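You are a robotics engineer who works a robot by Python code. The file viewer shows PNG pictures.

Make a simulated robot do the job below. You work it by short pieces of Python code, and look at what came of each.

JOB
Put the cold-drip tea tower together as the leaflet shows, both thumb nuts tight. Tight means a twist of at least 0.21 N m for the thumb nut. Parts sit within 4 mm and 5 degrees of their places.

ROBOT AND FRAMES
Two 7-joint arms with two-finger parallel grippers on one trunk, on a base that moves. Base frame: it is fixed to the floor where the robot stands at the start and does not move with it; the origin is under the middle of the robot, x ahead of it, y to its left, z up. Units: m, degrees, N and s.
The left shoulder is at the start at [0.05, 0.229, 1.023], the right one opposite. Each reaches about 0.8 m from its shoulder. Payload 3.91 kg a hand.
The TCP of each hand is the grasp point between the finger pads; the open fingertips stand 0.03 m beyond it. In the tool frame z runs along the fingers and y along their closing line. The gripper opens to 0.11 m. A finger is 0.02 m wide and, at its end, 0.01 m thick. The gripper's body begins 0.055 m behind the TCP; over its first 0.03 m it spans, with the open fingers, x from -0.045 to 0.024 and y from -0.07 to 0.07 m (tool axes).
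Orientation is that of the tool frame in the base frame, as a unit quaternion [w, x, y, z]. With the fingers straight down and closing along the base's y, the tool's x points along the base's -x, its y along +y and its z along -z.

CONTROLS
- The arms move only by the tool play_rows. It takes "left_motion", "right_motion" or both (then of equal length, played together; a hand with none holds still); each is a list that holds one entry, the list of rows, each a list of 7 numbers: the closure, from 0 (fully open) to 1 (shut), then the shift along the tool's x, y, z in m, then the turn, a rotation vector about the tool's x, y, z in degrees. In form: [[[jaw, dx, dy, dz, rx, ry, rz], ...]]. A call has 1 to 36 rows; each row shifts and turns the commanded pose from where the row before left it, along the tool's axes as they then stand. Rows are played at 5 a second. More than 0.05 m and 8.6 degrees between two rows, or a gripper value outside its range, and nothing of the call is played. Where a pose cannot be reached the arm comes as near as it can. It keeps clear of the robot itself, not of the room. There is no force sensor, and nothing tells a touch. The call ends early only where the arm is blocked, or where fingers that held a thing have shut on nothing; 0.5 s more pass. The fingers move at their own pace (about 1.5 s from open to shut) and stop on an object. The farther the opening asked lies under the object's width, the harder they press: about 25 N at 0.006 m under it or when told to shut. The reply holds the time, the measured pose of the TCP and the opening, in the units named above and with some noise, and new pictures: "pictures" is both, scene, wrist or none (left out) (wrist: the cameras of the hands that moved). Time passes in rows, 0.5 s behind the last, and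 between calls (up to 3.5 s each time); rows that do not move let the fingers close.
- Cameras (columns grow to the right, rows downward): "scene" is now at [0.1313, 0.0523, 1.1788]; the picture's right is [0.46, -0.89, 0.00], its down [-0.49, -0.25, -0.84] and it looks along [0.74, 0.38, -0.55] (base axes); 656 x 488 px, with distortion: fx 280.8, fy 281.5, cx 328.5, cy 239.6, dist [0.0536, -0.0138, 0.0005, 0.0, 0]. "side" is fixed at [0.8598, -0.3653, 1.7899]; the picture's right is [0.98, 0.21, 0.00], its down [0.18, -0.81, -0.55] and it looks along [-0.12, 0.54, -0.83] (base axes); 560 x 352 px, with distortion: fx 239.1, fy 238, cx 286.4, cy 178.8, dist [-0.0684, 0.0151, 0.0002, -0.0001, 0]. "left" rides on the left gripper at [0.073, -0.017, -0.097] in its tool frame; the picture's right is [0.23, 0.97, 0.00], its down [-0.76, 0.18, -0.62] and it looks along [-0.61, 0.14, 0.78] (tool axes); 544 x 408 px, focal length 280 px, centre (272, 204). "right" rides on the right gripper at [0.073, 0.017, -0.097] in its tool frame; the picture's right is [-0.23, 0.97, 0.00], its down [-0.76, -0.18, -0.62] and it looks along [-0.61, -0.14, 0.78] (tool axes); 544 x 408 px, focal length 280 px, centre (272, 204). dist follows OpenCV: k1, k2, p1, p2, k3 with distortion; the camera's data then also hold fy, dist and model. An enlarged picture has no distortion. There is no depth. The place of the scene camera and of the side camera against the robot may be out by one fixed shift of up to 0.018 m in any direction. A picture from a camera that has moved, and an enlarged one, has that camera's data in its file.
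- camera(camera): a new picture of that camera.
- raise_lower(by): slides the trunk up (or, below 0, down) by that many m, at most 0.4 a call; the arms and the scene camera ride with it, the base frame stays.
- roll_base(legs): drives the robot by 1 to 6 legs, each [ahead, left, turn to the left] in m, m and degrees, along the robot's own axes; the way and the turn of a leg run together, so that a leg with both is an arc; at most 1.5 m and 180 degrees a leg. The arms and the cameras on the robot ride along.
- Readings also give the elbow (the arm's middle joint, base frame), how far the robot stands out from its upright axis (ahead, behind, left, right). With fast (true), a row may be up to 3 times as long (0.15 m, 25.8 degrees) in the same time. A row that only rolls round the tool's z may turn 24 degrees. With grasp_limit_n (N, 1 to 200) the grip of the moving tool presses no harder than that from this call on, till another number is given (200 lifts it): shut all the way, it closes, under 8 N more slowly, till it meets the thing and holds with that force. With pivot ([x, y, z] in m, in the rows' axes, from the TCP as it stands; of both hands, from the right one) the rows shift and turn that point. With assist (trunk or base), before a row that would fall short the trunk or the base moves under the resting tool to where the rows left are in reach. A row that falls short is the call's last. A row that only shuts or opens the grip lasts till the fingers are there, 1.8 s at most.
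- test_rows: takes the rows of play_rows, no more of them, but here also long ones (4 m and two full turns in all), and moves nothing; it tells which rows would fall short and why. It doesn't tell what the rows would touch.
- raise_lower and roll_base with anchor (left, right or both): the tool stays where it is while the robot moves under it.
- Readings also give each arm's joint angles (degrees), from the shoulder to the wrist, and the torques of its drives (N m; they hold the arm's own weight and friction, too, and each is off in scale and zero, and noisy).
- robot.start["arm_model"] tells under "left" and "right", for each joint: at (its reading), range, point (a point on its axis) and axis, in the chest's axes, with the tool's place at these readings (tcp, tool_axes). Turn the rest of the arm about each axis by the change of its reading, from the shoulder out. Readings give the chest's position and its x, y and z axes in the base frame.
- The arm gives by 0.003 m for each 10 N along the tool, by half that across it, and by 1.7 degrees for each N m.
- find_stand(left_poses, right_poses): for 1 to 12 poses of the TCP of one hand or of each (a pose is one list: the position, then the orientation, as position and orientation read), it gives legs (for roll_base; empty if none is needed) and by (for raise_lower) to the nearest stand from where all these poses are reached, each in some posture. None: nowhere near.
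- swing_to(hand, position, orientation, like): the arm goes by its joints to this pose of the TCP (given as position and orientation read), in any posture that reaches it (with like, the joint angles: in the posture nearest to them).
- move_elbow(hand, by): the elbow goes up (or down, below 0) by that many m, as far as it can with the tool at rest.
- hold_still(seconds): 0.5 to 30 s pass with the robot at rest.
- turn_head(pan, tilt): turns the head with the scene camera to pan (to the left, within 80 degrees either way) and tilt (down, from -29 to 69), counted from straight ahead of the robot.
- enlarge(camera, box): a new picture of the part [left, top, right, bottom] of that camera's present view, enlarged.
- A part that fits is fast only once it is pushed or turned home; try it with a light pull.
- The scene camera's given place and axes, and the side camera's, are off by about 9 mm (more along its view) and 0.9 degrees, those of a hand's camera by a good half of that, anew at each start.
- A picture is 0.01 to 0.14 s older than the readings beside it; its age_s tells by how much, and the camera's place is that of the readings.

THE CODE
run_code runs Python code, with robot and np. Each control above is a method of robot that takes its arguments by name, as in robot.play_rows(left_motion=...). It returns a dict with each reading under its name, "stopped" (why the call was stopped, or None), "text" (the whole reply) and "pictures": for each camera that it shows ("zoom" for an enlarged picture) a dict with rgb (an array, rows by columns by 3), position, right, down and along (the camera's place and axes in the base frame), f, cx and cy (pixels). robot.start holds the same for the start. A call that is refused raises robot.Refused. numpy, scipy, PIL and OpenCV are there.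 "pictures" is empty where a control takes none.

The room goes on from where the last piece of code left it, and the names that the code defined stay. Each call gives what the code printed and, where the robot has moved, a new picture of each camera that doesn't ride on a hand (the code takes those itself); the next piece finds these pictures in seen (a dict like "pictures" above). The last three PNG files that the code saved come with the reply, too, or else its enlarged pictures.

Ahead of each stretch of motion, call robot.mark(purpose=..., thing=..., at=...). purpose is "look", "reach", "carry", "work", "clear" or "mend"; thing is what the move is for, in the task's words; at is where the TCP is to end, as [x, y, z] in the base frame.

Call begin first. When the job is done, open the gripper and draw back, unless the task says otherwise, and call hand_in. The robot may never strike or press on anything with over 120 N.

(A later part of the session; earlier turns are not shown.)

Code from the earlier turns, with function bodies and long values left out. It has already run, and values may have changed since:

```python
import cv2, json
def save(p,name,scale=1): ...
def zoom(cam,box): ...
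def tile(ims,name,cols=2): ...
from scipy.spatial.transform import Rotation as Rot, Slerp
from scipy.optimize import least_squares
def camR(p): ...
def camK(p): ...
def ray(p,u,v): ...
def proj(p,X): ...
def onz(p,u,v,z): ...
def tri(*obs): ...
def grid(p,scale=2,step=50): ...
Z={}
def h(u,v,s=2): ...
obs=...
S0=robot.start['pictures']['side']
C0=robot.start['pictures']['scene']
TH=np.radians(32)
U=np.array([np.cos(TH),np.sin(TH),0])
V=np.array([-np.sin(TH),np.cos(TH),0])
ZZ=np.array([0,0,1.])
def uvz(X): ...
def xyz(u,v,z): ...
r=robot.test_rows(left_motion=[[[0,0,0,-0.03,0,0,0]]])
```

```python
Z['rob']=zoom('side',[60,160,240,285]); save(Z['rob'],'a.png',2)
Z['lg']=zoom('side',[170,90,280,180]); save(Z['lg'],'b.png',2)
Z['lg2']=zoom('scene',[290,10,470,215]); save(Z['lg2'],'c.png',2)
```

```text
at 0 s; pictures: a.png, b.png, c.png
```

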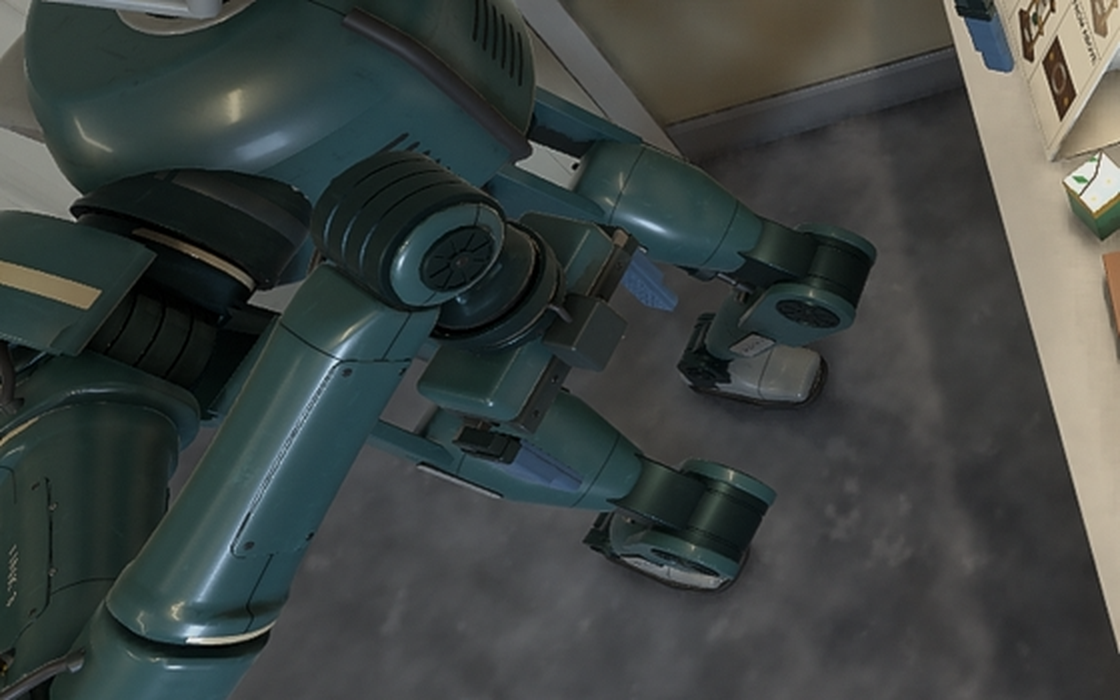

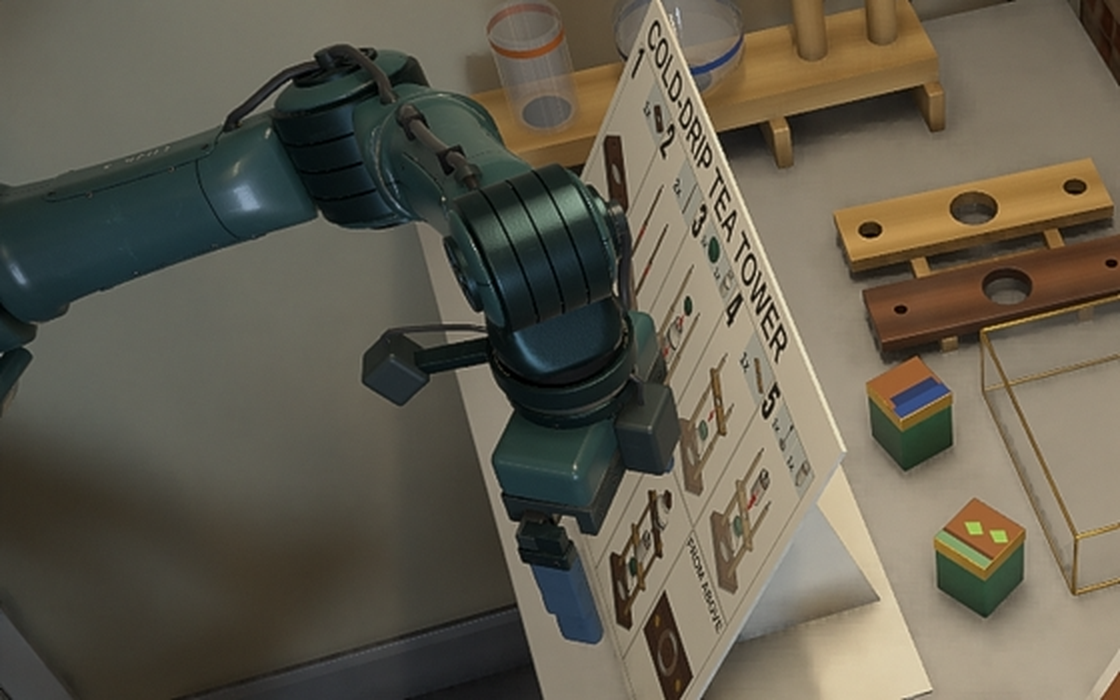

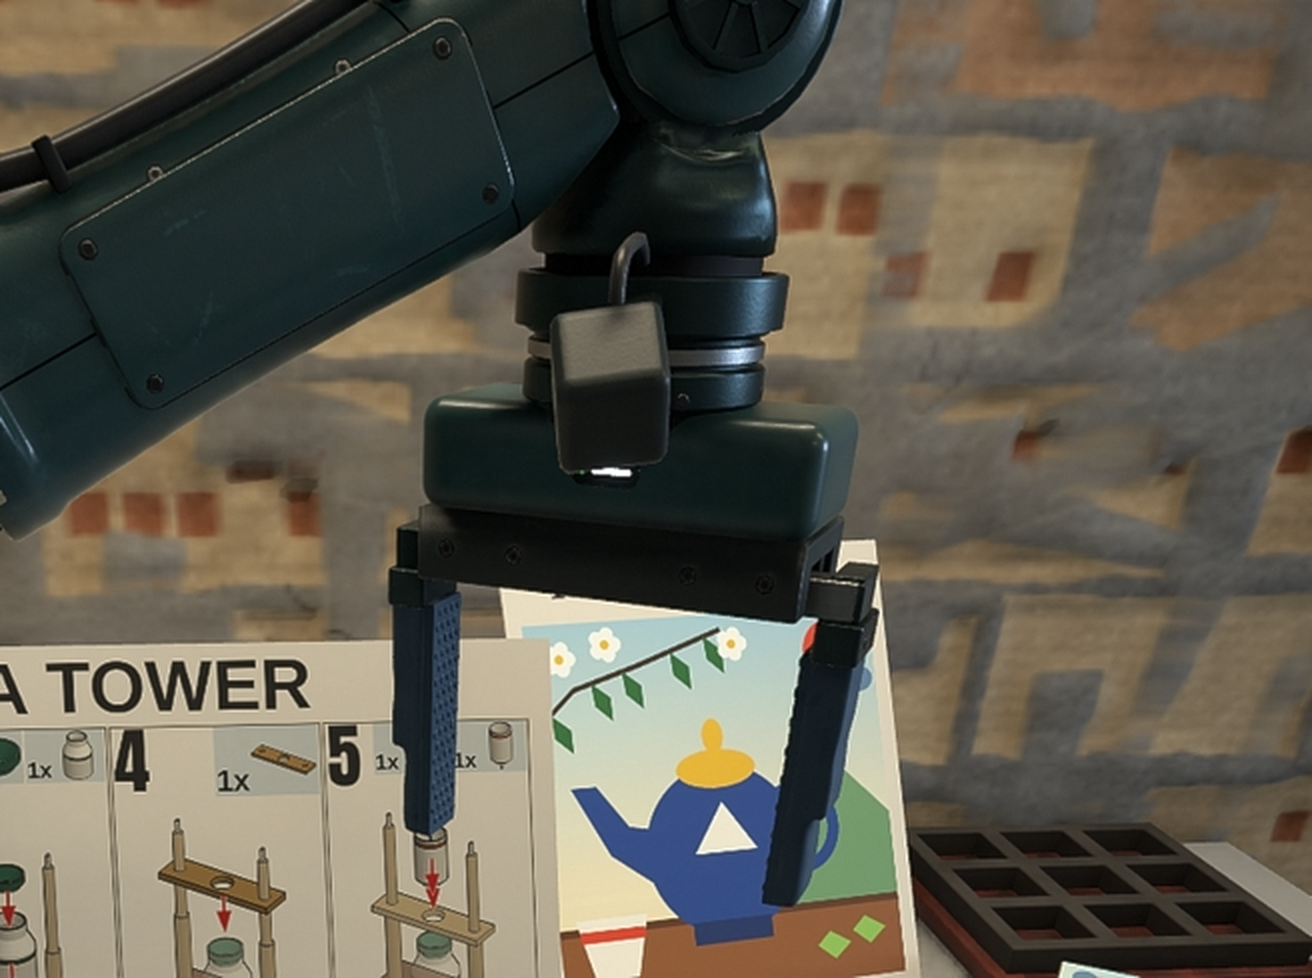

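```python
AM=robot.start['arm_model']
def fk(hand,q,full=False):
    m=AM[hand]; R=np.eye(3); t=np.zeros(3); pts=[]
    for i in range(7):
        a=np.array(m['axis'][i]); a=a/np.linalg.norm(a); p=np.array(m['point'][i])
        pts.append(R@p+t)
        Ri=cv2.Rodrigues(a*np.radians(q[i]-m['at'][i]))[0]
        t=R@(p-Ri@p)+t; R=R@Ri
    P=R@np.array(m['tcp'])+t; T=R@np.array(m['tool_axes']).T
    return (P,T,np.array(pts)) if full else (P,T)
def Rz(a): return Rot.from_euler('z',a,degrees=True).as_matrix()
def toolR(yaw,pitch,roll=0):
    # yaw: heading of fingers from the table's depth axis U; pitch: 0 level, 90 straight down; roll 0: camera under / towards the robot, 180: camera above / away
    a=np.radians(yaw)+TH; p=np.radians(pitch); f=np.array([np.cos(a),np.sin(a),0]); y=np.array([-np.sin(a),np.cos(a),0])
    z=f*np.cos(p)-ZZ*np.sin(p); x=np.cross(y,z)
    return np.array([x,y,z]).T@Rz(roll)
def ik(hand,P,R,stand,q0,w=0.002,qref=None):
    # stand: u,v,heading from U, chest z
    c=xyz(stand[0],stand[1],stand[3]); Rc=Rz(stand[2]+32)
    Pc=Rc.T@(P-c); Tc=Rc.T@R; rg=np.array(AM[hand]['range']); qref=np.array(q0 if qref is None else qref,float)
    def f(q):
        p,T=fk(hand,q); return np.r_[(p-Pc),0.3*cv2.Rodrigues(T@Tc.T)[0].ravel(),w*np.radians(q-qref)]
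    s=least_squares(f,np.clip(q0,rg[:,0]+.01,rg[:,1]-.01),bounds=(rg[:,0],rg[:,1]),x_scale=50,max_nfev=60)
    p,T,pts=fk(hand,s.x,True)
    return s.x,np.linalg.norm(s.fun[:6]),np.array([uvz(c+Rc@pts[i]) for i in (1,3,5)])
for q in ([0,0,0,2,0,0,0],[0,0,0,90,0,0,0],[30,20,0,90,0,0,0],[30,20,0,90,0,45,0]):
    for hd in('left','right'):
        P,T,pts=fk(hd,q,True); print(hd,q,P,T.T.round(2).tolist(),pts[3],pts[5])
print('foot',uvz(onz(C0,*h(1030,915),0)))
for z in (0.3,0.4,0.5): print(z,uvz(onz(C0,*h(1125,780),z)),uvz(onz(C0,*h(215,872),z)))
print('leafBL',uvz(onz(C0,*h(266,638),0.785)),uvz(onz(C0,*h(726,606),0.785)))
for z in (0.35,0.45): print('knee',onz(Z['rob'],*h(870,270),z),onz(Z['rob'],*h(765,520),z))
```

```text
left [0, 0, 0, 2, 0, 0, 0] [ 0.0672  0.2289 -0.8005] [[-1.0, 0.0, -0.03], [0.0, 1.0, -0.0], [0.03, -0.0, -1.0]] [ 0.07   0.229 -0.31 ] [ 0.0606  0.229  -0.6106]
right [0, 0, 0, 2, 0, 0, 0] [ 0.0673 -0.2289 -0.8004] [[-1.0, -0.0, -0.04], [-0.0, 1.0, 0.0], [0.04, 0.0, -1.0]] [ 0.07  -0.229 -0.31 ] [ 0.0605 -0.229  -0.6105]
left [0, 0, 0, 90, 0, 0, 0] [ 0.5601  0.229  -0.33  ] [[-0.0, 0.0, -1.0], [0.0, 1.0, 0.0], [1.0, -0.0, -0.0]] [ 0.07   0.229 -0.31 ] [ 0.3701  0.229  -0.33  ]
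right [0, 0, 0, 90, 0, 0, 0] [ 0.56   -0.229  -0.3298] [[0.0, -0.0, -1.0], [0.0, 1.0, -0.0], [1.0, -0.0, 0.0]] [ 0.07  -0.229 -0.31 ] [ 0.37   -0.229  -0.3299]
left [30, 20, 0, 90, 0, 0, 0] [ 0.6468  0.3418 -0.0135] [[0.47, 0.34, -0.81], [-0.17, 0.94, 0.3], [0.87, -0.0, 0.5]] [ 0.213   0.335  -0.2423] [ 0.4822  0.3418 -0.1085]
right [30, 20, 0, 90, 0, 0, 0] [ 0.6467 -0.3418 -0.0134] [[0.47, -0.34, -0.81], [0.17, 0.94, -0.3], [0.87, 0.0, 0.5]] [ 0.213  -0.335  -0.2423] [ 0.4822 -0.3419 -0.1085]
left [30, 20, 0, 90, 0, 45, 0] [0.5355 0.2959 0.068 ] [[0.94, 0.24, -0.22], [-0.17, 0.94, 0.3], [0.28, -0.24, 0.93]] [ 0.213   0.335  -0.2423] [ 0.4822  0.3418 -0.1085]
right [30, 20, 0, 90, 0, 45, 0] [ 0.5353 -0.2958  0.068 ] [[0.94, -0.24, -0.22], [0.17, 0.94, -0.3], [0.28, 0.24, 0.93]] [ 0.213  -0.335  -0.2423] [ 0.4822 -0.3419 -0.1085]
foot [ 0.5141 -0.7024  0.    ]
0.3 [ 0.574  -0.7857  0.3   ] [0.5607 0.5413 0.3   ]
0.4 [ 0.5245 -0.6992  0.4   ] [0.5128 0.4768 0.4   ]
0.5 [ 0.475  -0.6127  0.5   ] [0.4648 0.4124 0.5   ]
leafBL [0.5142 0.2883 0.785 ] [ 0.5141 -0.1226  0.785 ]
knee [0.1593 0.199  0.35  ] [ 0.1698 -0.1179  0.35  ]
knee [0.208  0.1598 0.45  ] [ 0.2178 -0.1351  0.45  ]
at 0 s; pictures: none, as the robot has not moved
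```

```python
def swivels(hand,P,R,stand,n=24):
    # all postures by elbow swivel angle
    c=xyz(stand[0],stand[1],stand[3]); Rc=Rz(stand[2]+32); sg=1 if hand=='left' else -1
    Pc=Rc.T@(P-c); Tc=Rc.T@R; S=np.array([0.05,0.229*sg,0]); W=Pc-0.19*Tc[:,2]; d=np.linalg.norm(W-S)
    a=np.hypot(.31,.02); b=np.hypot(.30,.02)
    if d>a+b-1e-4: return []
    q4=np.degrees(np.pi-np.arccos((a*a+b*b-d*d)/(2*a*b))+np.arctan(.02/.31)+np.arctan(.02/.3))
    p0,T0,pts=fk(hand,[0,0,0,q4,0,0,0],True); w0=pts[5]-S; e0=pts[3]-S
    def fr(w,e):
        w=w/np.linalg.norm(w); e=e-w*(e@w); e/=np.linalg.norm(e); return np.array([w,e,np.cross(w,e)]).T
    F0=fr(w0,e0); out=[]; rg=np.array(AM[hand]['range']); wn=(W-S)/d
    for sw in np.arange(0,181,10):
        e=Rot.from_rotvec(wn*np.radians(sw)*sg).apply(-ZZ)
        Rs=fr(W-S,e)@F0.T
        A=Rot.from_matrix(Rs).as_euler('YXZ',degrees=True)
        q=[-A[0],A[1]*sg,A[2]*S3[hand],q4,0,0,0]
        Tw=(Rs@T0).T@Tc
        B=Rot.from_matrix(Tw).as_euler('ZYZ',degrees=True)
        for BB in (B,np.array([(B[0]+360)%360-180,-B[1],(B[2]+360)%360-180])):
            qq=np.array(q[:4]+list(BB*SW[hand]))
            mg=np.minimum(qq-rg[:,0],rg[:,1]-qq).min()
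            if mg>0: out.append((sw,mg,qq,uvz(c+Rc@(S+Rs@e0))))
    return out
S3={};SW={}
for hd in('left','right'):
    T0=fk(hd,[0,0,0,0,0,0,0])[1]; s=[]
    for i in range(7):
        q=np.zeros(7);q[i]=10; s.append(Rot.from_matrix(fk(hd,q)[1]@T0.T).as_rotvec(degrees=True)/10)
    s=np.array(s); S3[hd]=np.sign(s[2,2]); st=s@T0; SW[hd]=np.sign([st[4,2],st[5,1],st[6,2]])
    print(hd,s.round(1).tolist(),S3[hd],SW[hd])
keys={'post1':('left',xyz(.787,.452,1.09),toolR(20,0,180)),'post2':('left',xyz(.848,.452,1.09),toolR(20,0,180)),
'post1_0':('left',xyz(.787,.452,1.09),toolR(20,0,0)),
'holeR':('left',xyz(.58,-.447,1.07),toolR(-73,0,180)),'holeL':('left',xyz(.59,-.275,1.07),toolR(-73,0,180)),
'holeR0':('left',xyz(.58,-.447,1.07),toolR(-73,0,0)),'holeL0':('left',xyz(.59,-.275,1.07),toolR(-73,0,0)),
'shelf':('left',xyz(.885,.30,.83),toolR(-6,90,0)),'shelfP':('left',xyz(.585,-.385,.99),toolR(-93,90,0)),'shelfPhi':('left',xyz(.585,-.385,1.21),toolR(-93,90,0)),
'cyl':('left',xyz(.55,.47,.92),toolR(60,90,0)),'globe':('left',xyz(.68,.47,.95),toolR(60,90,0)),'globeP':('left',xyz(.585,-.361,1.29),toolR(-60,60,0)),
'carafe':('right',xyz(.674,-.566,.88),toolR(-15,45,0)),'funnel':('right',xyz(.72,-.32,.82),toolR(0,50,0)),'plunger':('right',xyz(.535,-.67,.89),toolR(-20,70,0))}
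for stand in [(0.2,-0.07,-35,1.27),(0.23,-0.08,-25,1.27)]:
    print(stand)
    for k,(hd,P,R) in keys.items():
        o=swivels(hd,P,R,stand)
        if not o: print(k,'none'); continue
        b=max(o,key=lambda t:t[1]); p,T=fk(hd,b[2])
        print(k,sorted(set(t[0].item() for t in o)),'best',b[0],round(b[1]),b[2].round(),b[3].round(2))
```

```text
left [[-0.0, -1.0, -0.0], [1.0, -0.0, 0.0], [0.0, -0.0, 1.0], [0.0, -1.0, 0.0], [0.0, 0.0, 1.0], [-0.0, -1.0, 0.0], [0.0, 0.0, 1.0]] 1.0 [-1. -1. -1.]
right [[0.0, -1.0, 0.0], [-1.0, 0.0, -0.0], [0.0, 0.0, -1.0], [0.0, -1.0, -0.0], [0.0, 0.0, -1.0], [0.0, -1.0, -0.0], [0.0, 0.0, -1.0]] -1.0 [ 1. -1.  1.]
(0.2, -0.07, -35, 1.27)
post1 [0, 10, 20, 30, 40, 50, 60, 70, 80] best 10 39 [  -7.   16.   82.  101. -125.   34.  -40.] [0.41 0.19 0.98]
post2 [0, 10, 20, 30, 40, 50, 60, 70, 80, 90, 180] best 0 37 [  4.  22.  79.  91.  50. -34. 135.] [0.47 0.19 0.99]
post1_0 [0, 10, 20, 30, 40, 50, 60, 70, 80] best 30 42 [-22.  19.  74. 101.  49. -21. -19.] [0.36 0.25 1.  ]
holeR [0, 20, 30, 40, 50, 60, 70, 80, 90, 100, 110, 120, 130, 140] best 70 43 [ 55.  20. -86.  97. -38. -40. -84.] [0.62 0.02 1.1 ]
holeL [0, 10, 20, 30, 40, 50, 60, 70, 80, 90, 100, 110, 120] best 0 19 [-10.   2. -13. 125.  47. -35. 138.] [0.35 0.12 0.96]
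holeR0 [0, 10, 20, 30, 40, 50, 60, 70, 80, 90, 100, 110, 120, 130, 140] best 70 43 [ 55.  20. -86.  97. -38. -40.  96.] [0.62 0.02 1.1 ]
holeL0 [0, 10, 20, 30, 40, 50, 60, 70, 80, 90, 100, 110, 120] best 0 19 [-10.   2. -13. 125.  47. -35. -42.] [0.35 0.12 0.96]
shelf [0, 10, 20, 30, 40, 50, 60, 70, 80, 90, 100, 110, 120, 130, 140, 150, 160] best 0 17 [ 39.  45.  41.  19.   0. -75. -28.] [0.62 0.19 1.11]
shelfP [0, 10, 20, 30, 40, 50, 60, 70, 80, 90, 100, 110, 120, 130, 140, 150] best 80 26 [ 76.   3. -86.  68.  76. -88.   7.] [ 0.62 -0.09  1.2 ]
shelfPhi [70, 80, 90, 100, 110, 120, 130, 140, 150, 160] best 110 24 [ 112.    2. -100.   65.  114.  -91.    4.] [ 0.6  -0.09  1.39]
cyl [20, 30, 40, 50, 60, 70, 80] best 60 16 [-50.  24.  76.  93.  54. -96.  35.] [0.29 0.33 1.09]
globe [0, 10, 20, 30, 40, 50, 60, 70, 80] best 60 19 [-44.  47.  68.  76.  57. -96.  42.] [0.4  0.36 1.12]
globeP [60, 70, 80, 90, 100, 110, 120, 130, 140, 150, 160, 170] best 110 41 [123.  18. -96.  95.  98. -74.  53.] [0.63 0.01 1.43]
carafe [0, 10, 20, 30, 40, 50, 60, 70, 80, 90, 100, 110, 120, 130, 140] best 90 45 [ 64.  22. -93.  55.  49. -25.  37.] [ 0.27 -0.52  1.14]
funnel [0, 10, 20, 30, 40, 50, 60, 70, 80, 90, 100, 110, 120, 130] best 70 20 [ 53.  -3. -88.  46.  35. -32.  36.] [ 0.33 -0.4   1.09]
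plunger [0, 10, 20, 30, 40, 50, 60, 70, 80, 90, 100, 110, 120, 130, 140] best 80 57 [ 60.  37. -73.  59.  68. -56.   6.] [ 0.2  -0.56  1.15]
(0.23, -0.08, -25, 1.27)
post1 [0, 10, 20, 30, 40, 50, 60, 70, 80, 90, 170, 180] best 0 36 [  3.  13.  75. 104.  52. -39. 135.] [0.43 0.18 0.97]
post2 [0, 10, 20, 30, 40, 50, 60, 70, 80, 90, 160, 170, 180] best 50 40 [ -26.   38.   48.   94.   -6.  -15. -129.] [0.38 0.33 1.05]
post1_0 [0, 10, 20, 30, 40, 50, 60, 70, 80, 90, 170, 180] best 20 40 [-12.  18.  66. 104.  48. -27. -26.] [0.37 0.23 0.98]
holeR [0, 20, 30, 40, 50, 60, 70, 80, 90, 100, 110, 120, 130, 140] best 70 31 [ 58.   8. -92.  93. -38. -39. -83.] [0.62 0.02 1.1 ]
holeL [0, 10, 20, 30, 40, 50, 60, 70, 80, 90, 100, 110, 120, 130] best 0 21 [ -7.   3. -26. 123.  44. -33. 141.] [0.36 0.12 0.96]
holeR0 [0, 10, 20, 30, 40, 50, 60, 70, 80, 90, 100, 110, 120, 130, 140] best 70 31 [ 58.   8. -92.  93. -38. -39.  97.] [0.62 0.02 1.1 ]
holeL0 [0, 10, 20, 30, 40, 50, 60, 70, 80, 90, 100, 110, 120, 130] best 0 21 [ -7.   3. -26. 123.  44. -33. -39.] [0.36 0.12 0.96]
shelf [0, 10, 20, 30, 40, 50, 60, 70, 80, 90, 100, 110, 120, 130, 140, 150] best 0 25 [ 42.  34.  32.  27.   0. -79. -27.] [0.61 0.2  1.1 ]
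shelfP [20, 30, 40, 50, 60, 70, 80, 90, 100, 110, 120, 130, 140] best 80 13 [ 77. -10. -89.  62.  77. -87.   5.] [ 0.61 -0.09  1.2 ]
shelfPhi [70, 80, 90, 100, 110, 120, 130, 140, 150, 160] best 100 12 [107. -11. -89.  59. 105. -97.   3.] [ 0.6  -0.09  1.36]
cyl [30, 40, 50, 60, 70, 80] best 60 19 [-47.  30.  68.  97.  54. -96.  37.] [0.28 0.34 1.09]
globe [10, 20, 30, 40, 50, 60, 70, 80, 90, 170, 180] best 70 23 [-43.  55.  55.  80.  65. -91.  48.] [0.39 0.39 1.14]
globeP [50, 60, 70, 80, 90, 100, 110, 120, 130, 140, 150, 160, 170, 180] best 110 30 [121.   7. -90.  90.  97. -74.  52.] [0.62 0.01 1.43]
carafe [0, 10, 20, 30, 40, 50, 60, 70, 80, 90, 100, 110, 120, 130, 140] best 80 66 [ 48.  43. -72.  78.  31. -35.  45.] [ 0.26 -0.56  1.11]
funnel [0, 10, 20, 30, 40, 50, 60, 70, 80, 90, 100, 110, 120, 130] best 80 39 [ 54.  16. -94.  72.  22. -40.  61.] [ 0.37 -0.47  1.09]
plunger [0, 10, 20, 30, 40, 50, 60, 70, 80, 90, 100, 110, 120, 130] best 90 62 [ 51.  60. -71.  80.  68. -53.  17.] [ 0.19 -0.6   1.17]
at 0 s; pictures: none, as the robot has not moved
```

```python
import pickle,time
# keep start pictures for calibration
CAL=[]
def shots(cam,boxes,tag):
    out=[]
    for b in boxes:
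        p=zoom(cam,b); p['cam']=cam; p['tag']=tag; out.append(p)
    return out
for k,c in (('sb','scene'),('db','side'),('lb','left'),('rb','right'),('lg','side'),('lg2','scene'),('rob','side')): Z[k]['cam']=c; Z[k]['tag']='t0'
def tiles(cam,nx,ny,box=None):
    W,H={'scene':(656,488),'side':(560,352),'left':(544,408),'right':(544,408)}[cam]
    x0,y0,x1,y1=box or (0,0,W,H)
    return [[int(x0+(x1-x0)*i/nx),int(y0+(y1-y0)*j/ny),int(x0+(x1-x0)*(i+1)/nx),int(y0+(y1-y0)*(j+1)/ny)] for j in range(ny) for i in range(nx)]
V0={'scene':shots('scene',tiles('scene',4,3,(0,0,656,366)),'t0'),'left':shots('left',tiles('left',3,3),'t0'),'right':shots('right',tiles('right',3,3),'t0'),'side':shots('side',tiles('side',2,5,(200,30,400,340)),'t0')}
LAST={}
def show(r,hands=('left','right')):
    global LAST
    if 'left_position' in r: LAST=r
    print('t',r.get('time'),'stopped:',r.get('stopped'),'base',r.get('robot x, y, heading'),'chest',r.get('chest position'),'out',r.get('stands out'))
    for hd in hands:
        print(' ',hd,'uvz',uvz(r[hd+'_position']),'gap',r[hd+'_finger_gap'],'q',r[hd+'_joint angles'],'elbow',uvz(r[hd+'_elbow']).round(3),'tq',r[hd+'_joint torques'])
robot.mark(purpose='reach',thing='post',at=xyz(.787,.452,1.08).tolist())
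r=robot.raise_lower(by=0.24); show(r); print(r['text'])
```

```text
t 3.5 stopped: None base [-0.0012, 0.0009, -0.1] chest [0.0004, -0.0005, 1.2637] out [0.567, 0.295, 0.441, 0.498]
  left uvz [ 0.5372 -0.1194  1.2576] gap 0.11 q [100.3, 30.5, -71.5, 75.8, 93.3, -115.1, 47.6] elbow [0.469 0.142 1.322] tq [17.3, -0.18, 3.87, -1.64, -0.03, -0.02, 0.09]
  right uvz [ 0.2242 -0.3513  1.2819] gap 0.11 q [106.3, 43.7, -69.7, 108.4, -66.9, 115.1, -107.9] elbow [ 0.007 -0.509  1.336] tq [9.02, -1.12, 4.75, -2.6, 0.08, 0.2, 0.02]
time: 3.5
left_position: [0.5188, 0.1834, 1.2576]
left_orientation: [0.001, 0.0, 1.0, 0.0]
left_finger_gap: 0.11
left_joint angles: [100.3, 30.5, -71.5, 75.8, 93.3, -115.1, 47.6]
left_joint torques: [17.3, -0.18, 3.87, -1.64, -0.03, -0.02, 0.09]
left_elbow: [0.3227, 0.3693, 1.3222]
right_position: [0.3763, -0.1791, 1.2819]
right_orientation: [-0.001, 0.0, 1.0, 0.0]
right_finger_gap: 0.11
right_joint angles: [106.3, 43.7, -69.7, 108.4, -66.9, 115.1, -107.9]
right_joint torques: [9.02, -1.12, 4.75, -2.6, 0.08, 0.2, 0.02]
right_elbow: [0.2753, -0.428, 1.3365]
trunk travel left (down, up): [-0.483, 0.02]
robot x, y, heading: [-0.0012, 0.0009, -0.1]
stands out: [0.567, 0.295, 0.441, 0.498]
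chest position: [0.0004, -0.0005, 1.2637]
chest axes: [[1.0, 0.0, -0.0001], [0.0, 1.0, 0.0], [0.0001, 0.0, 1.0]]
head pan, tilt: [27.1, 33.3]
at 3 s; pictures: scene, side, 073_zoom.png, 074_zoom.png, 075_zoom.png
```

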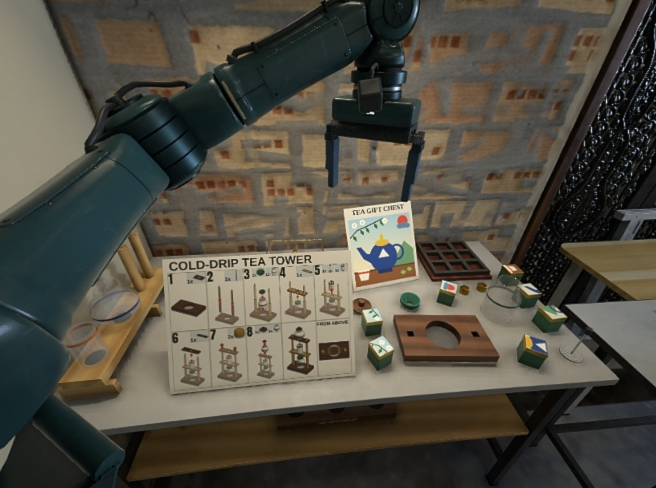

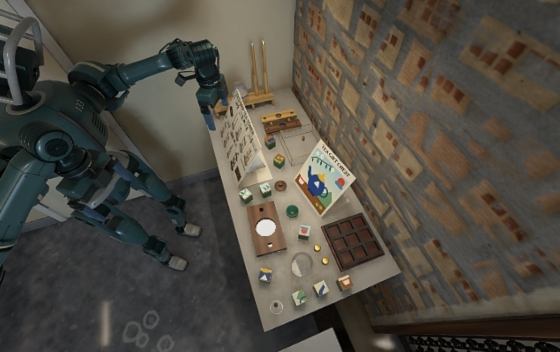

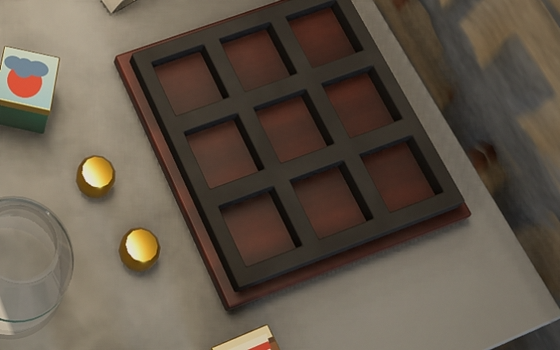

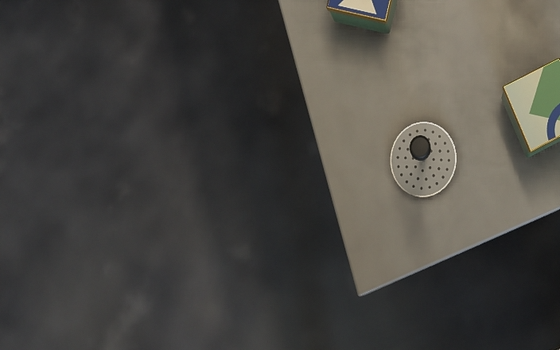

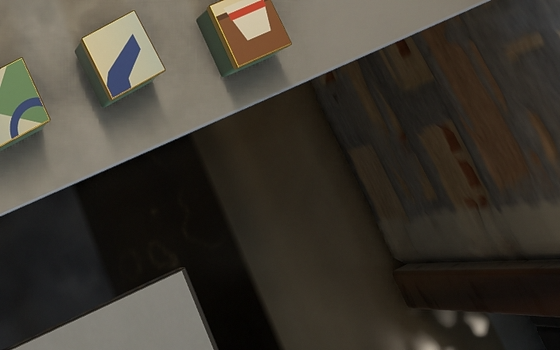

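```python
V1={'scene':shots('scene',tiles('scene',4,2,(30,190,620,410)),'t1'),'left':shots('left',tiles('left',3,3,(0,0,544,330)),'t1'),'right':shots('right',tiles('right',2,2,(240,100,544,330)),'t1')}
Z['leaf']=shots('scene',[[160,245,360,398]],'t1')[0]
Z['rack1']=shots('scene',[[45,250,185,400]],'t1')[0]
Z['rackS']=shots('side',[[205,62,290,120]],'t1')[0]
Z['shS']=shots('side',[[250,95,330,145]],'t1')[0]
save(Z['leaf'],'a.png',2)
tile([Z['rack1'],Z['rackS'],Z['shS'],zoom('scene',[305,258,365,325])],'b.png')
tile([robot.camera(camera='left')['pictures']['left'],robot.camera(camera='right')['pictures']['right']],'c.png')
for i in range(3):
    p=robot.camera(camera='left')['pictures']['left']; print(p['position'],p['right'],p['along'],p['f'])
print(robot.camera(camera='left')['text'])
```

```text
[0.4469 0.1664 1.3541] [-0.2273  0.9738  0.0012] [ 0.6063  0.1425 -0.7824] 279.7
[0.4469 0.1664 1.3541] [-0.2273  0.9738  0.0012] [ 0.6063  0.1425 -0.7824] 279.7
[0.4469 0.1664 1.3541] [-0.2273  0.9738  0.0012] [ 0.6063  0.1425 -0.7824] 279.7
taken
at 3 s; pictures: a.png, b.png, c.png
```

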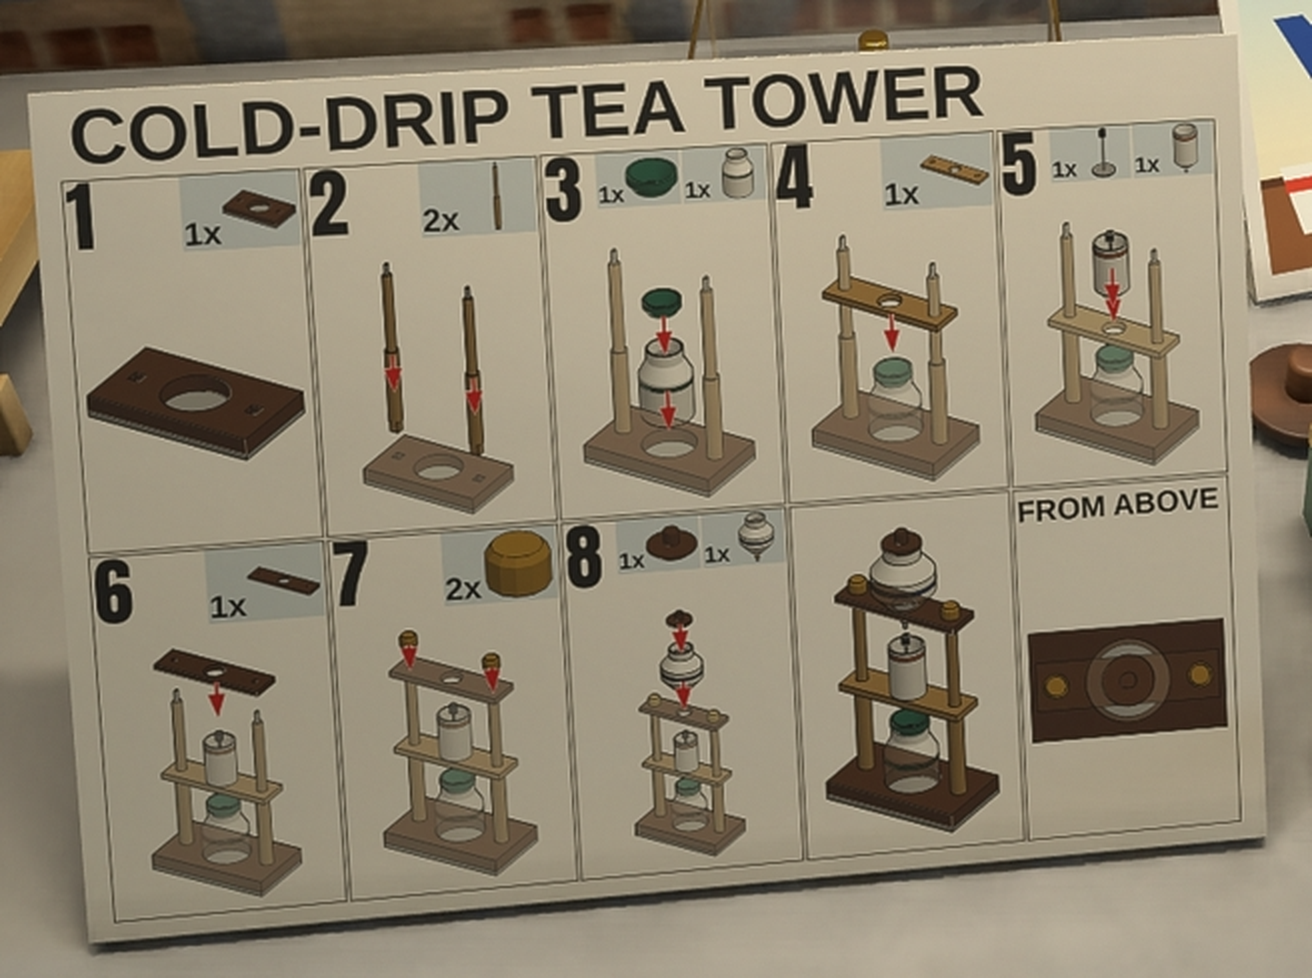

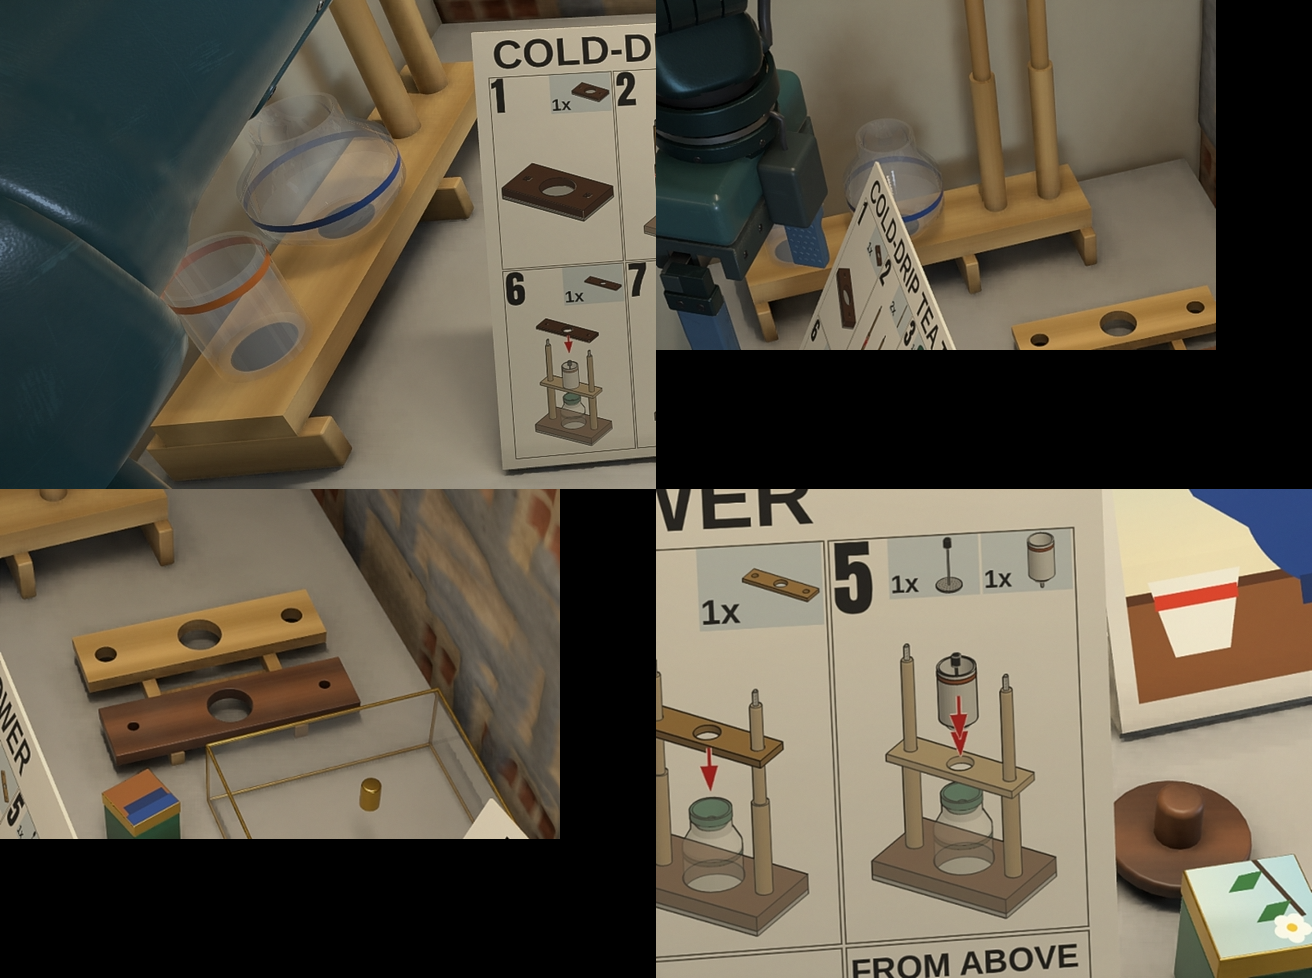

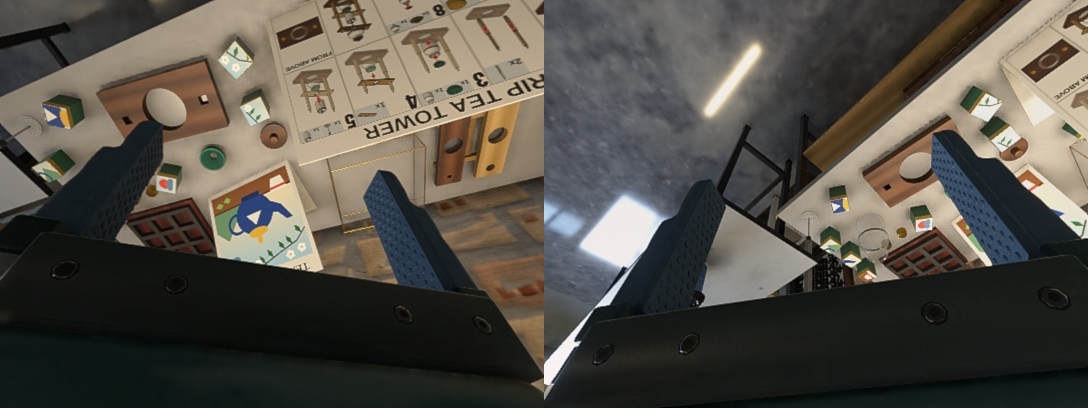

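```python
Z['Lf']=shots('left',[[100,100,200,175],[340,155,440,230],[40,235,200,355],[370,270,530,390]],'t1')
Z['Rf']=shots('right',[[110,165,210,240],[355,110,455,185],[35,285,195,405],[370,250,530,370]],'t1')
Z['Sg']=shots('scene',[[318,105,428,205]],'t1')
tile(Z['Lf'],'a.png'); tile(Z['Rf'],'b.png'); save(Z['Sg'][0],'c.png',2)
```

```text
at 3 s; pictures: a.png, b.png, c.png
```

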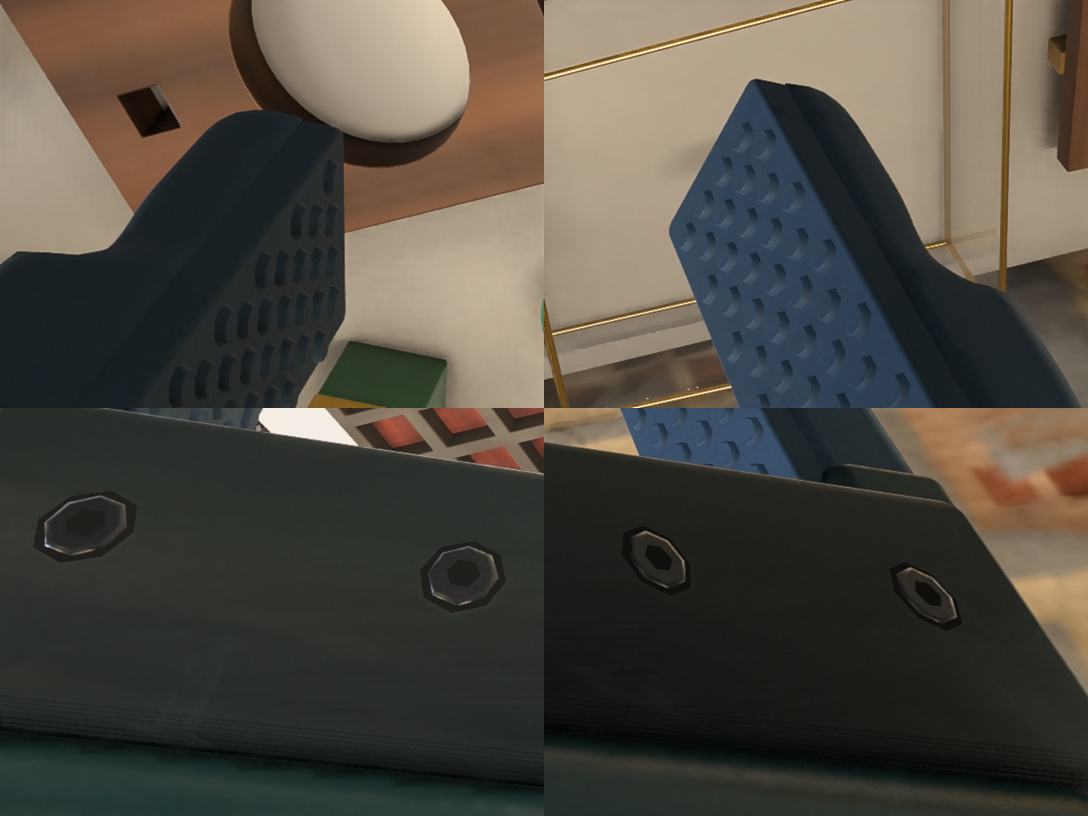

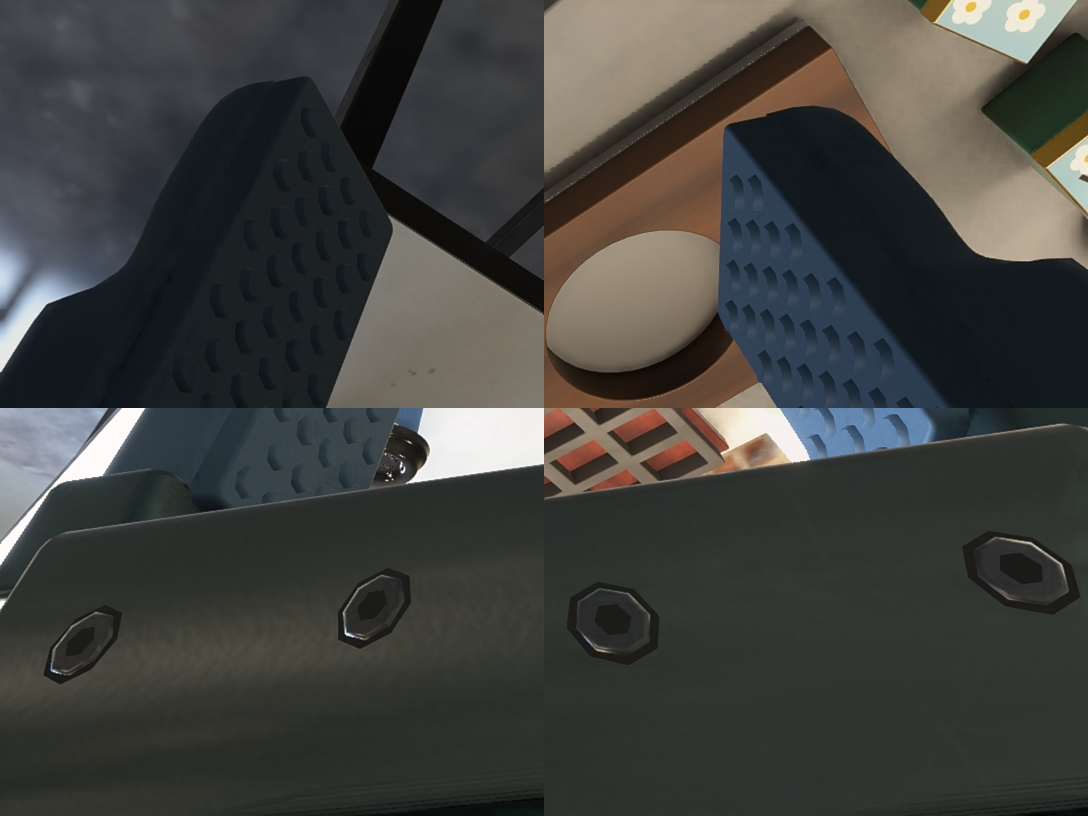

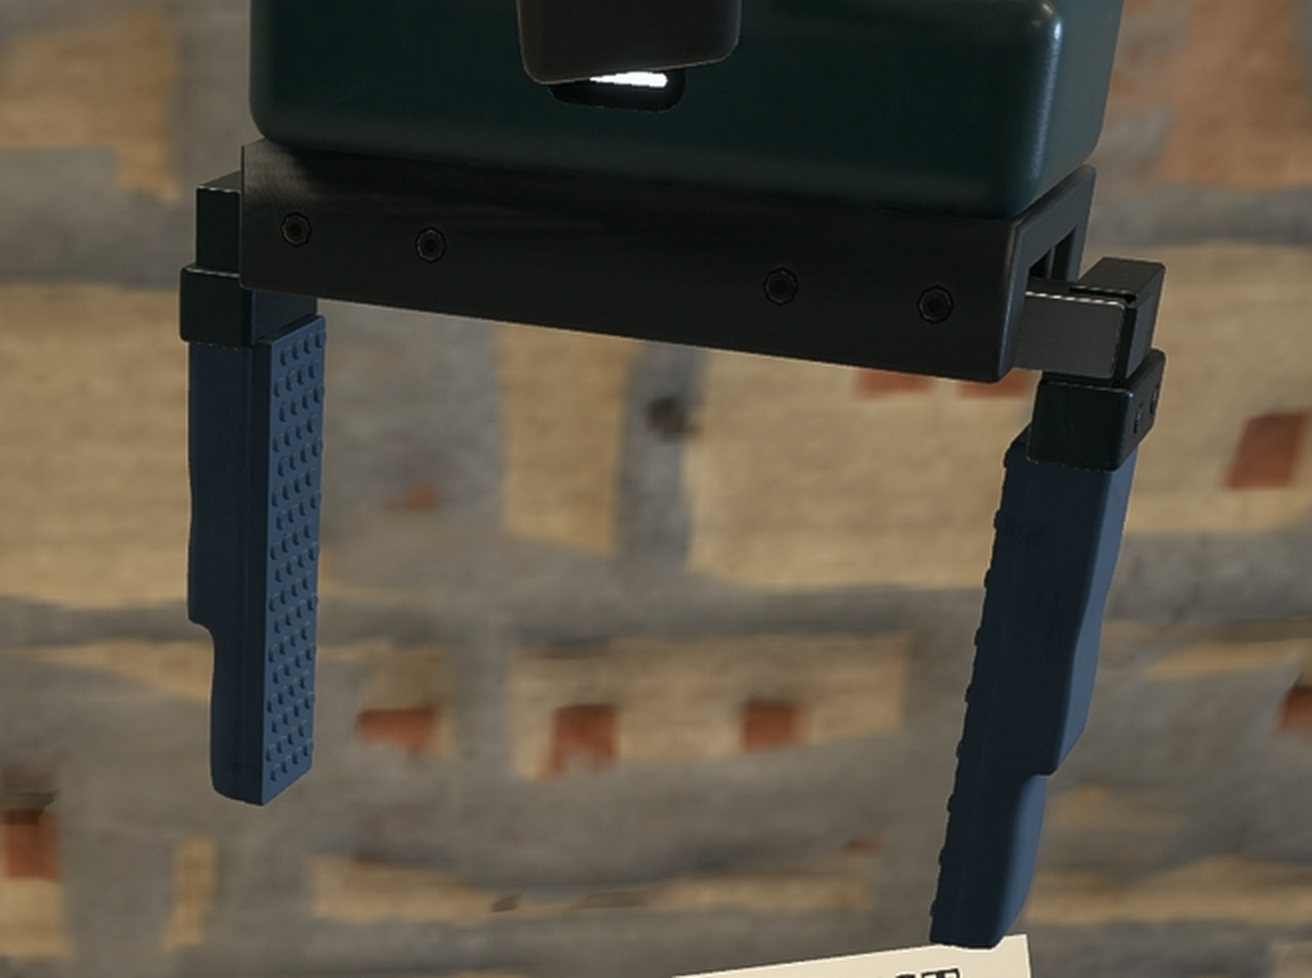

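```python
def _ct(sg):
    a=np.arcsin(0.2273)*sg; right=np.array([np.sin(a),np.cos(a),0]); t=np.arccos(0.7821)
    along=np.array([-np.sin(t)*np.cos(a),np.sin(t)*np.sin(a),np.cos(t)]); return np.array([0.0728,-0.017*sg,-0.097]),np.array([right,np.cross(along,right),along]).T
CT={'left':_ct(1),'right':_ct(-1)}
def orth(R): u,s,vt=np.linalg.svd(R); return u@vt
def tool_from(p,hand):
    c,Rc=CT[hand]; R=orth(camR(p))@Rc.T; return np.array(p['position'])-R@c,R
def tool(hand): return tool_from(robot.camera(camera=hand)['pictures'][hand],hand)
COR={c:np.zeros(6) for c in('scene','side','left','right')}; VC={}
def rod(w): return cv2.Rodrigues(np.array(w,float))[0]
def cc(p,cor=None,vc=None):
    cor=COR[p['cam']] if cor is None else cor
    R=orth(camR(p)); pos=np.array(p['position'])+R@cor[:3]; R=R@rod(cor[3:])
    vc=VC.get((p['cam'],p['tag'])) if vc is None else vc
    if vc is not None and p['cam']!='side': pos=pos+vc[:3]; R=rod(vc[3:])@R
    q=dict(p); q.update(position=pos,right=R[:,0],down=R[:,1],along=R[:,2]); return q
def pj(p,X):
    c=(np.array(X,float)-p['position'])@camR(p)
    if p.get('dist') is not None: return proj(p,X)
    return np.stack([c[...,0]/c[...,2]*p['f']+p['cx'],c[...,1]/c[...,2]*p.get('fy',p['f'])+p['cy']],-1)
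def inside(p,X,m=0):
    if (np.array(X)-p['position'])@p['along']<=0.01: return False
    u,v=pj(p,X); H,W=p['rgb'].shape[:2]; return m<=u<W-m and m<=v<H-m
def rect(p,X,e1,e2,half,res):
    n=int(round(half/res)); g=np.arange(-n,n+1)*res
    G=np.array(X)+g[None,:,None]*e1+g[:,None,None]*e2
    uv=pj(p,G.reshape(-1,3)).reshape(2*n+1,2*n+1,2).astype(np.float32)
    H,W=p['rgb'].shape[:2]; ok=(uv[...,0]>=0)&(uv[...,0]<W-1)&(uv[...,1]>=0)&(uv[...,1]<H-1)
    return cv2.remap(p['rgb'],uv[...,0],uv[...,1],cv2.INTER_CUBIC),ok
def rectv(ps,X,e1,e2,half,res):
    out=None
    for p in sorted(ps,key=lambda p:p['f']):
        q=cc(p)
        if (np.array(X)-q['position'])@q['along']<0.03: continue
        if not inside(q,X,-half*1.5*q['f']/((np.array(X)-q['position'])@q['along'])*1.5): continue
        im,ok=rect(q,X,e1,e2,half,res)
        if out is None: out=np.zeros_like(im); OK=np.zeros_like(ok); full=False
        if ok.all(): full=True
        elif full: continue
        out[ok]=im[ok]; OK|=ok
    return (None,None) if out is None else (out,OK)
VIEWS={}
def addv(ps):
    for p in ps: VIEWS.setdefault((p['cam'],p['tag']),[]).append(p)
    return ps
for D in (V0,V1):
    for ps in D.values(): addv(ps)
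addv([Z[k] for k in('sb','db','lb','rb','lg','leaf','rack1','rackS','shS')]+Z['Lf']+Z['Rf']+Z['Sg'])
LM={}; OBS={}   # OBS[(name,view)]=(pic,u,v,sigma_px)
def ob(n,p,u,v,s=1.0): OBS[(n,(p['cam'],p['tag']))]=(p,u,v,s)
for k,o in obs.items():
    for p,u,v in o: ob(k,p,u,v)
    LM[k]=tri(*o)[0]
TOBS=[]
TP={'t1':tool('left')}
for hd,L,pts in(('left',Z['Lf'],[(0,342,129),(0,345,317),(1,209,79),(1,125,231),(2,85,118.5),(2,462.5,168.5),(3,112.5,153),(3,381.5,188.5)]),('right',Z['Rf'],[(0,307,76),(0,394,224),(1,180,126),(1,174,315),(2,82.5,236.5),(2,374,200),(3,69.5,215.5),(3,477,164.5)])):
    for j,(i,u,v) in enumerate(pts): TOBS.append((L[i],tool_from(L[i],hd),j,u,v,3.0 if j<4 else 1.5))
for j,uv in {0:(931,941),2:(262,805),3:(311,773),7:(295,229),6:(430,245),5:(781,286),4:(935,304)}.items(): TOBS.append((Z['Sg'][0],TP['t1'],j,*h(*uv),1.5 if j<4 else 0.8))
G0=np.array([0.0097,0.0555,0.0297,0.02,0.05,0.028,-0.065]); GS=np.array([.0005,.0005,.0007,.005,.01,.01,.01]); GP=G0.copy()
def gpts(g): return np.array([[g[0],-g[1],g[2]],[-g[0],-g[1],g[2]],[g[0],g[1],g[2]],[-g[0],g[1],g[2]],[g[3],-g[4],g[6]],[g[3],-g[5],g[6]],[g[3],g[5],g[6]],[g[3],g[4],g[6]]])
LEVEL=[['FL','FR','NL','NR','HL','HR']]
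from scipy.sparse import lil_matrix
def ba(verbose=True,vs=(0.0005,0.0008)):
    global GP
    cams=list(COR); cnt={}
    for (n,v) in OBS: cnt[n]=cnt.get(n,0)+1
    names=[n for n in LM if cnt.get(n,0)>=2]; ni={n:i for i,n in enumerate(names)}
    items=[(k,o) for k,o in OBS.items() if k[0] in ni]
    views=sorted({k[1] for k,o in items}|{(t[0]['cam'],t[0]['tag']) for t in TOBS}); vi={v:i for i,v in enumerate(views)}
    allp=[o[0] for k,o in items]+[t[0] for t in TOBS]
    R0=np.array([orth(camR(p)) for p in allp]); P0=np.array([p['position'] for p in allp]); ci=np.array([cams.index(p['cam']) for p in allp]); vv=np.array([vi[(p['cam'],p['tag'])] for p in allp])
    use=np.array([p['cam']!='side' for k,(p,*_) in items]+[t[0]['cam']=='scene' for t in TOBS],float)[:,None]
    F=np.array([p['f'] for p in allp]); CXY=np.array([[p['cx'],p['cy']] for p in allp])
    UV=np.array([o[1:3] for k,o in items]+[t[3:5] for t in TOBS],float); SG=np.array([o[3] for k,o in items]+[t[5] for t in TOBS])
    li=np.array([ni[k[0]] for k,o in items]); tP=np.array([t[1][0] for t in TOBS]); tR=np.array([t[1][1] for t in TOBS]); tj=np.array([t[2] for t in TOBS])
    nv=len(views); x0=np.r_[np.concatenate([COR[c] for c in cams]),GP,np.concatenate([VC.get(v,np.zeros(6)) for v in views]),np.concatenate([LM[n] for n in names])]
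    cs=np.array([[.006,.006,.009,.01,.01,.01]]*2+[[.003,.003,.004,.006,.006,.006]]*2); lev=[[ni[n] for n in g if n in ni] for g in LEVEL]
    def f(x,raw=False):
        C=x[:24].reshape(4,6); g=x[24:31]; W=x[31:31+6*nv].reshape(nv,6); L=x[31+6*nv:].reshape(-1,3)
        X=np.r_[L[li],tP+np.einsum('nij,nj->ni',tR,gpts(g)[tj])]
        w=W[vv]*use
        pos=P0+np.einsum('nij,nj->ni',R0,C[ci,:3])+w[:,:3]; R=Rot.from_rotvec(w[:,3:]).as_matrix()@R0@Rot.from_rotvec(C[:,3:]).as_matrix()[ci]
        c=np.einsum('ni,nij->nj',X-pos,R); e=c[:,:2]/c[:,2:]*F[:,None]+CXY-UV
        if raw: return e,e*c[:,2:]/F[:,None]
        e=e/SG[:,None]; nn=np.linalg.norm(e,axis=1,keepdims=True)+1e-9; e=e*np.sqrt(4*np.log1p(nn**2/4))/nn if ROB else e
        return np.r_[e.ravel(),(C/cs).ravel(),(g-G0)/GS,(W/np.repeat(vs,3)).ravel(),np.concatenate([(L[i,2]-L[i,2].mean())/0.0002 for i in lev if i])]
    ROB=False; s=least_squares(f,x0,x_scale=0.001,method='lm',max_nfev=20*len(x0))
    ROB=True; s=least_squares(f,s.x,x_scale=0.001,method='lm',max_nfev=30*len(x0))
    x=s.x; sd=np.sqrt(np.diag(np.linalg.pinv(s.jac.T@s.jac)))
    for i,c in enumerate(cams):
        COR[c]=x[6*i:6*i+6]
        if verbose: print(c,(COR[c][:3]*1e3).round(1),np.degrees(COR[c][3:]).round(2),'sd',(sd[6*i:6*i+3]*1e3).round(1),np.degrees(sd[6*i+3:6*i+6]).round(2))
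    GP=x[24:31]
    for v,i in vi.items(): VC[v]=x[31+6*i:37+6*i]
    for n,i in ni.items(): LM[n]=x[31+6*nv+3*i:34+6*nv+3*i]
    e,em=f(x,True); en=np.linalg.norm(e,axis=1)
    if verbose:
        print('G',GP,'n',len(items),'median px',np.median(en[:len(items)]).round(2),'tool px',en[len(items):].round(1))
        print('bad',[(k,round(en[i],1)) for i,(k,o) in enumerate(items) if en[i]>3*o[3]][:25])
    return {k:en[i] for i,(k,o) in enumerate(items)}
ob('HR',Z['Lf'][0],148.5,110.5); ob('NL',Z['Rf'][1],833-544,48)
_=ba()
for k in LM: print(k,uvz(LM[k]))
# rectified views of the table things
ims=[]
for v in VIEWS:
    im,ok=rectv(VIEWS[v],xyz(.66,-.42,LM['HL'][2]),-V,-U,0.3,0.0014)
    if im is not None: ims.append(im); print(v)
tile(ims,'a.png',3)
```

```text
scene [-6.1 14.  -2.6] [ 0.07  0.63 -0.05] sd [1.5 2.  2.3] [0.21 0.18 0.12]
side [1.3 3.3 8.9] [-0.61  0.67  0.39] sd [5.1 5.2 4.3] [0.27 0.26 0.25]
left [-0.   0.1 -2. ] [-0.28 -0.04 -0.02] sd [0.2 0.6 0.9] [0.16 0.09 0.07]
right [-3.3 -3.8  1.8] [0.24 0.52 0.05] sd [0.2 0.5 0.9] [0.13 0.09 0.07]
G [ 0.0096  0.0558  0.0294  0.0228  0.046   0.0252 -0.0649] n 20 median px 0.4 tool px [1.2 0.7 1.6 1.3 0.2 0.2 0.2 0.4 3.5 2.2 2.4 3.  0.6 0.3 0.4 0.7 0.8 0.3 3.3 0.1 0.1 0.1 0.4]
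bad []
FL [ 0.6663 -0.2609  0.7929]
FR [ 0.6472 -0.4891  0.7929]
NL [ 0.5379 -0.2507  0.793 ]
NR [ 0.5197 -0.4786  0.7929]
HL [ 0.5999 -0.2854  0.7929]
HR [ 0.5856 -0.4542  0.7929]
('scene', 't0')
('left', 't0')
('right', 't0')
('side', 't0')
('scene', 't1')
('left', 't1')
('right', 't1')
('side', 't1')
at 3 s; pictures: a.png
```

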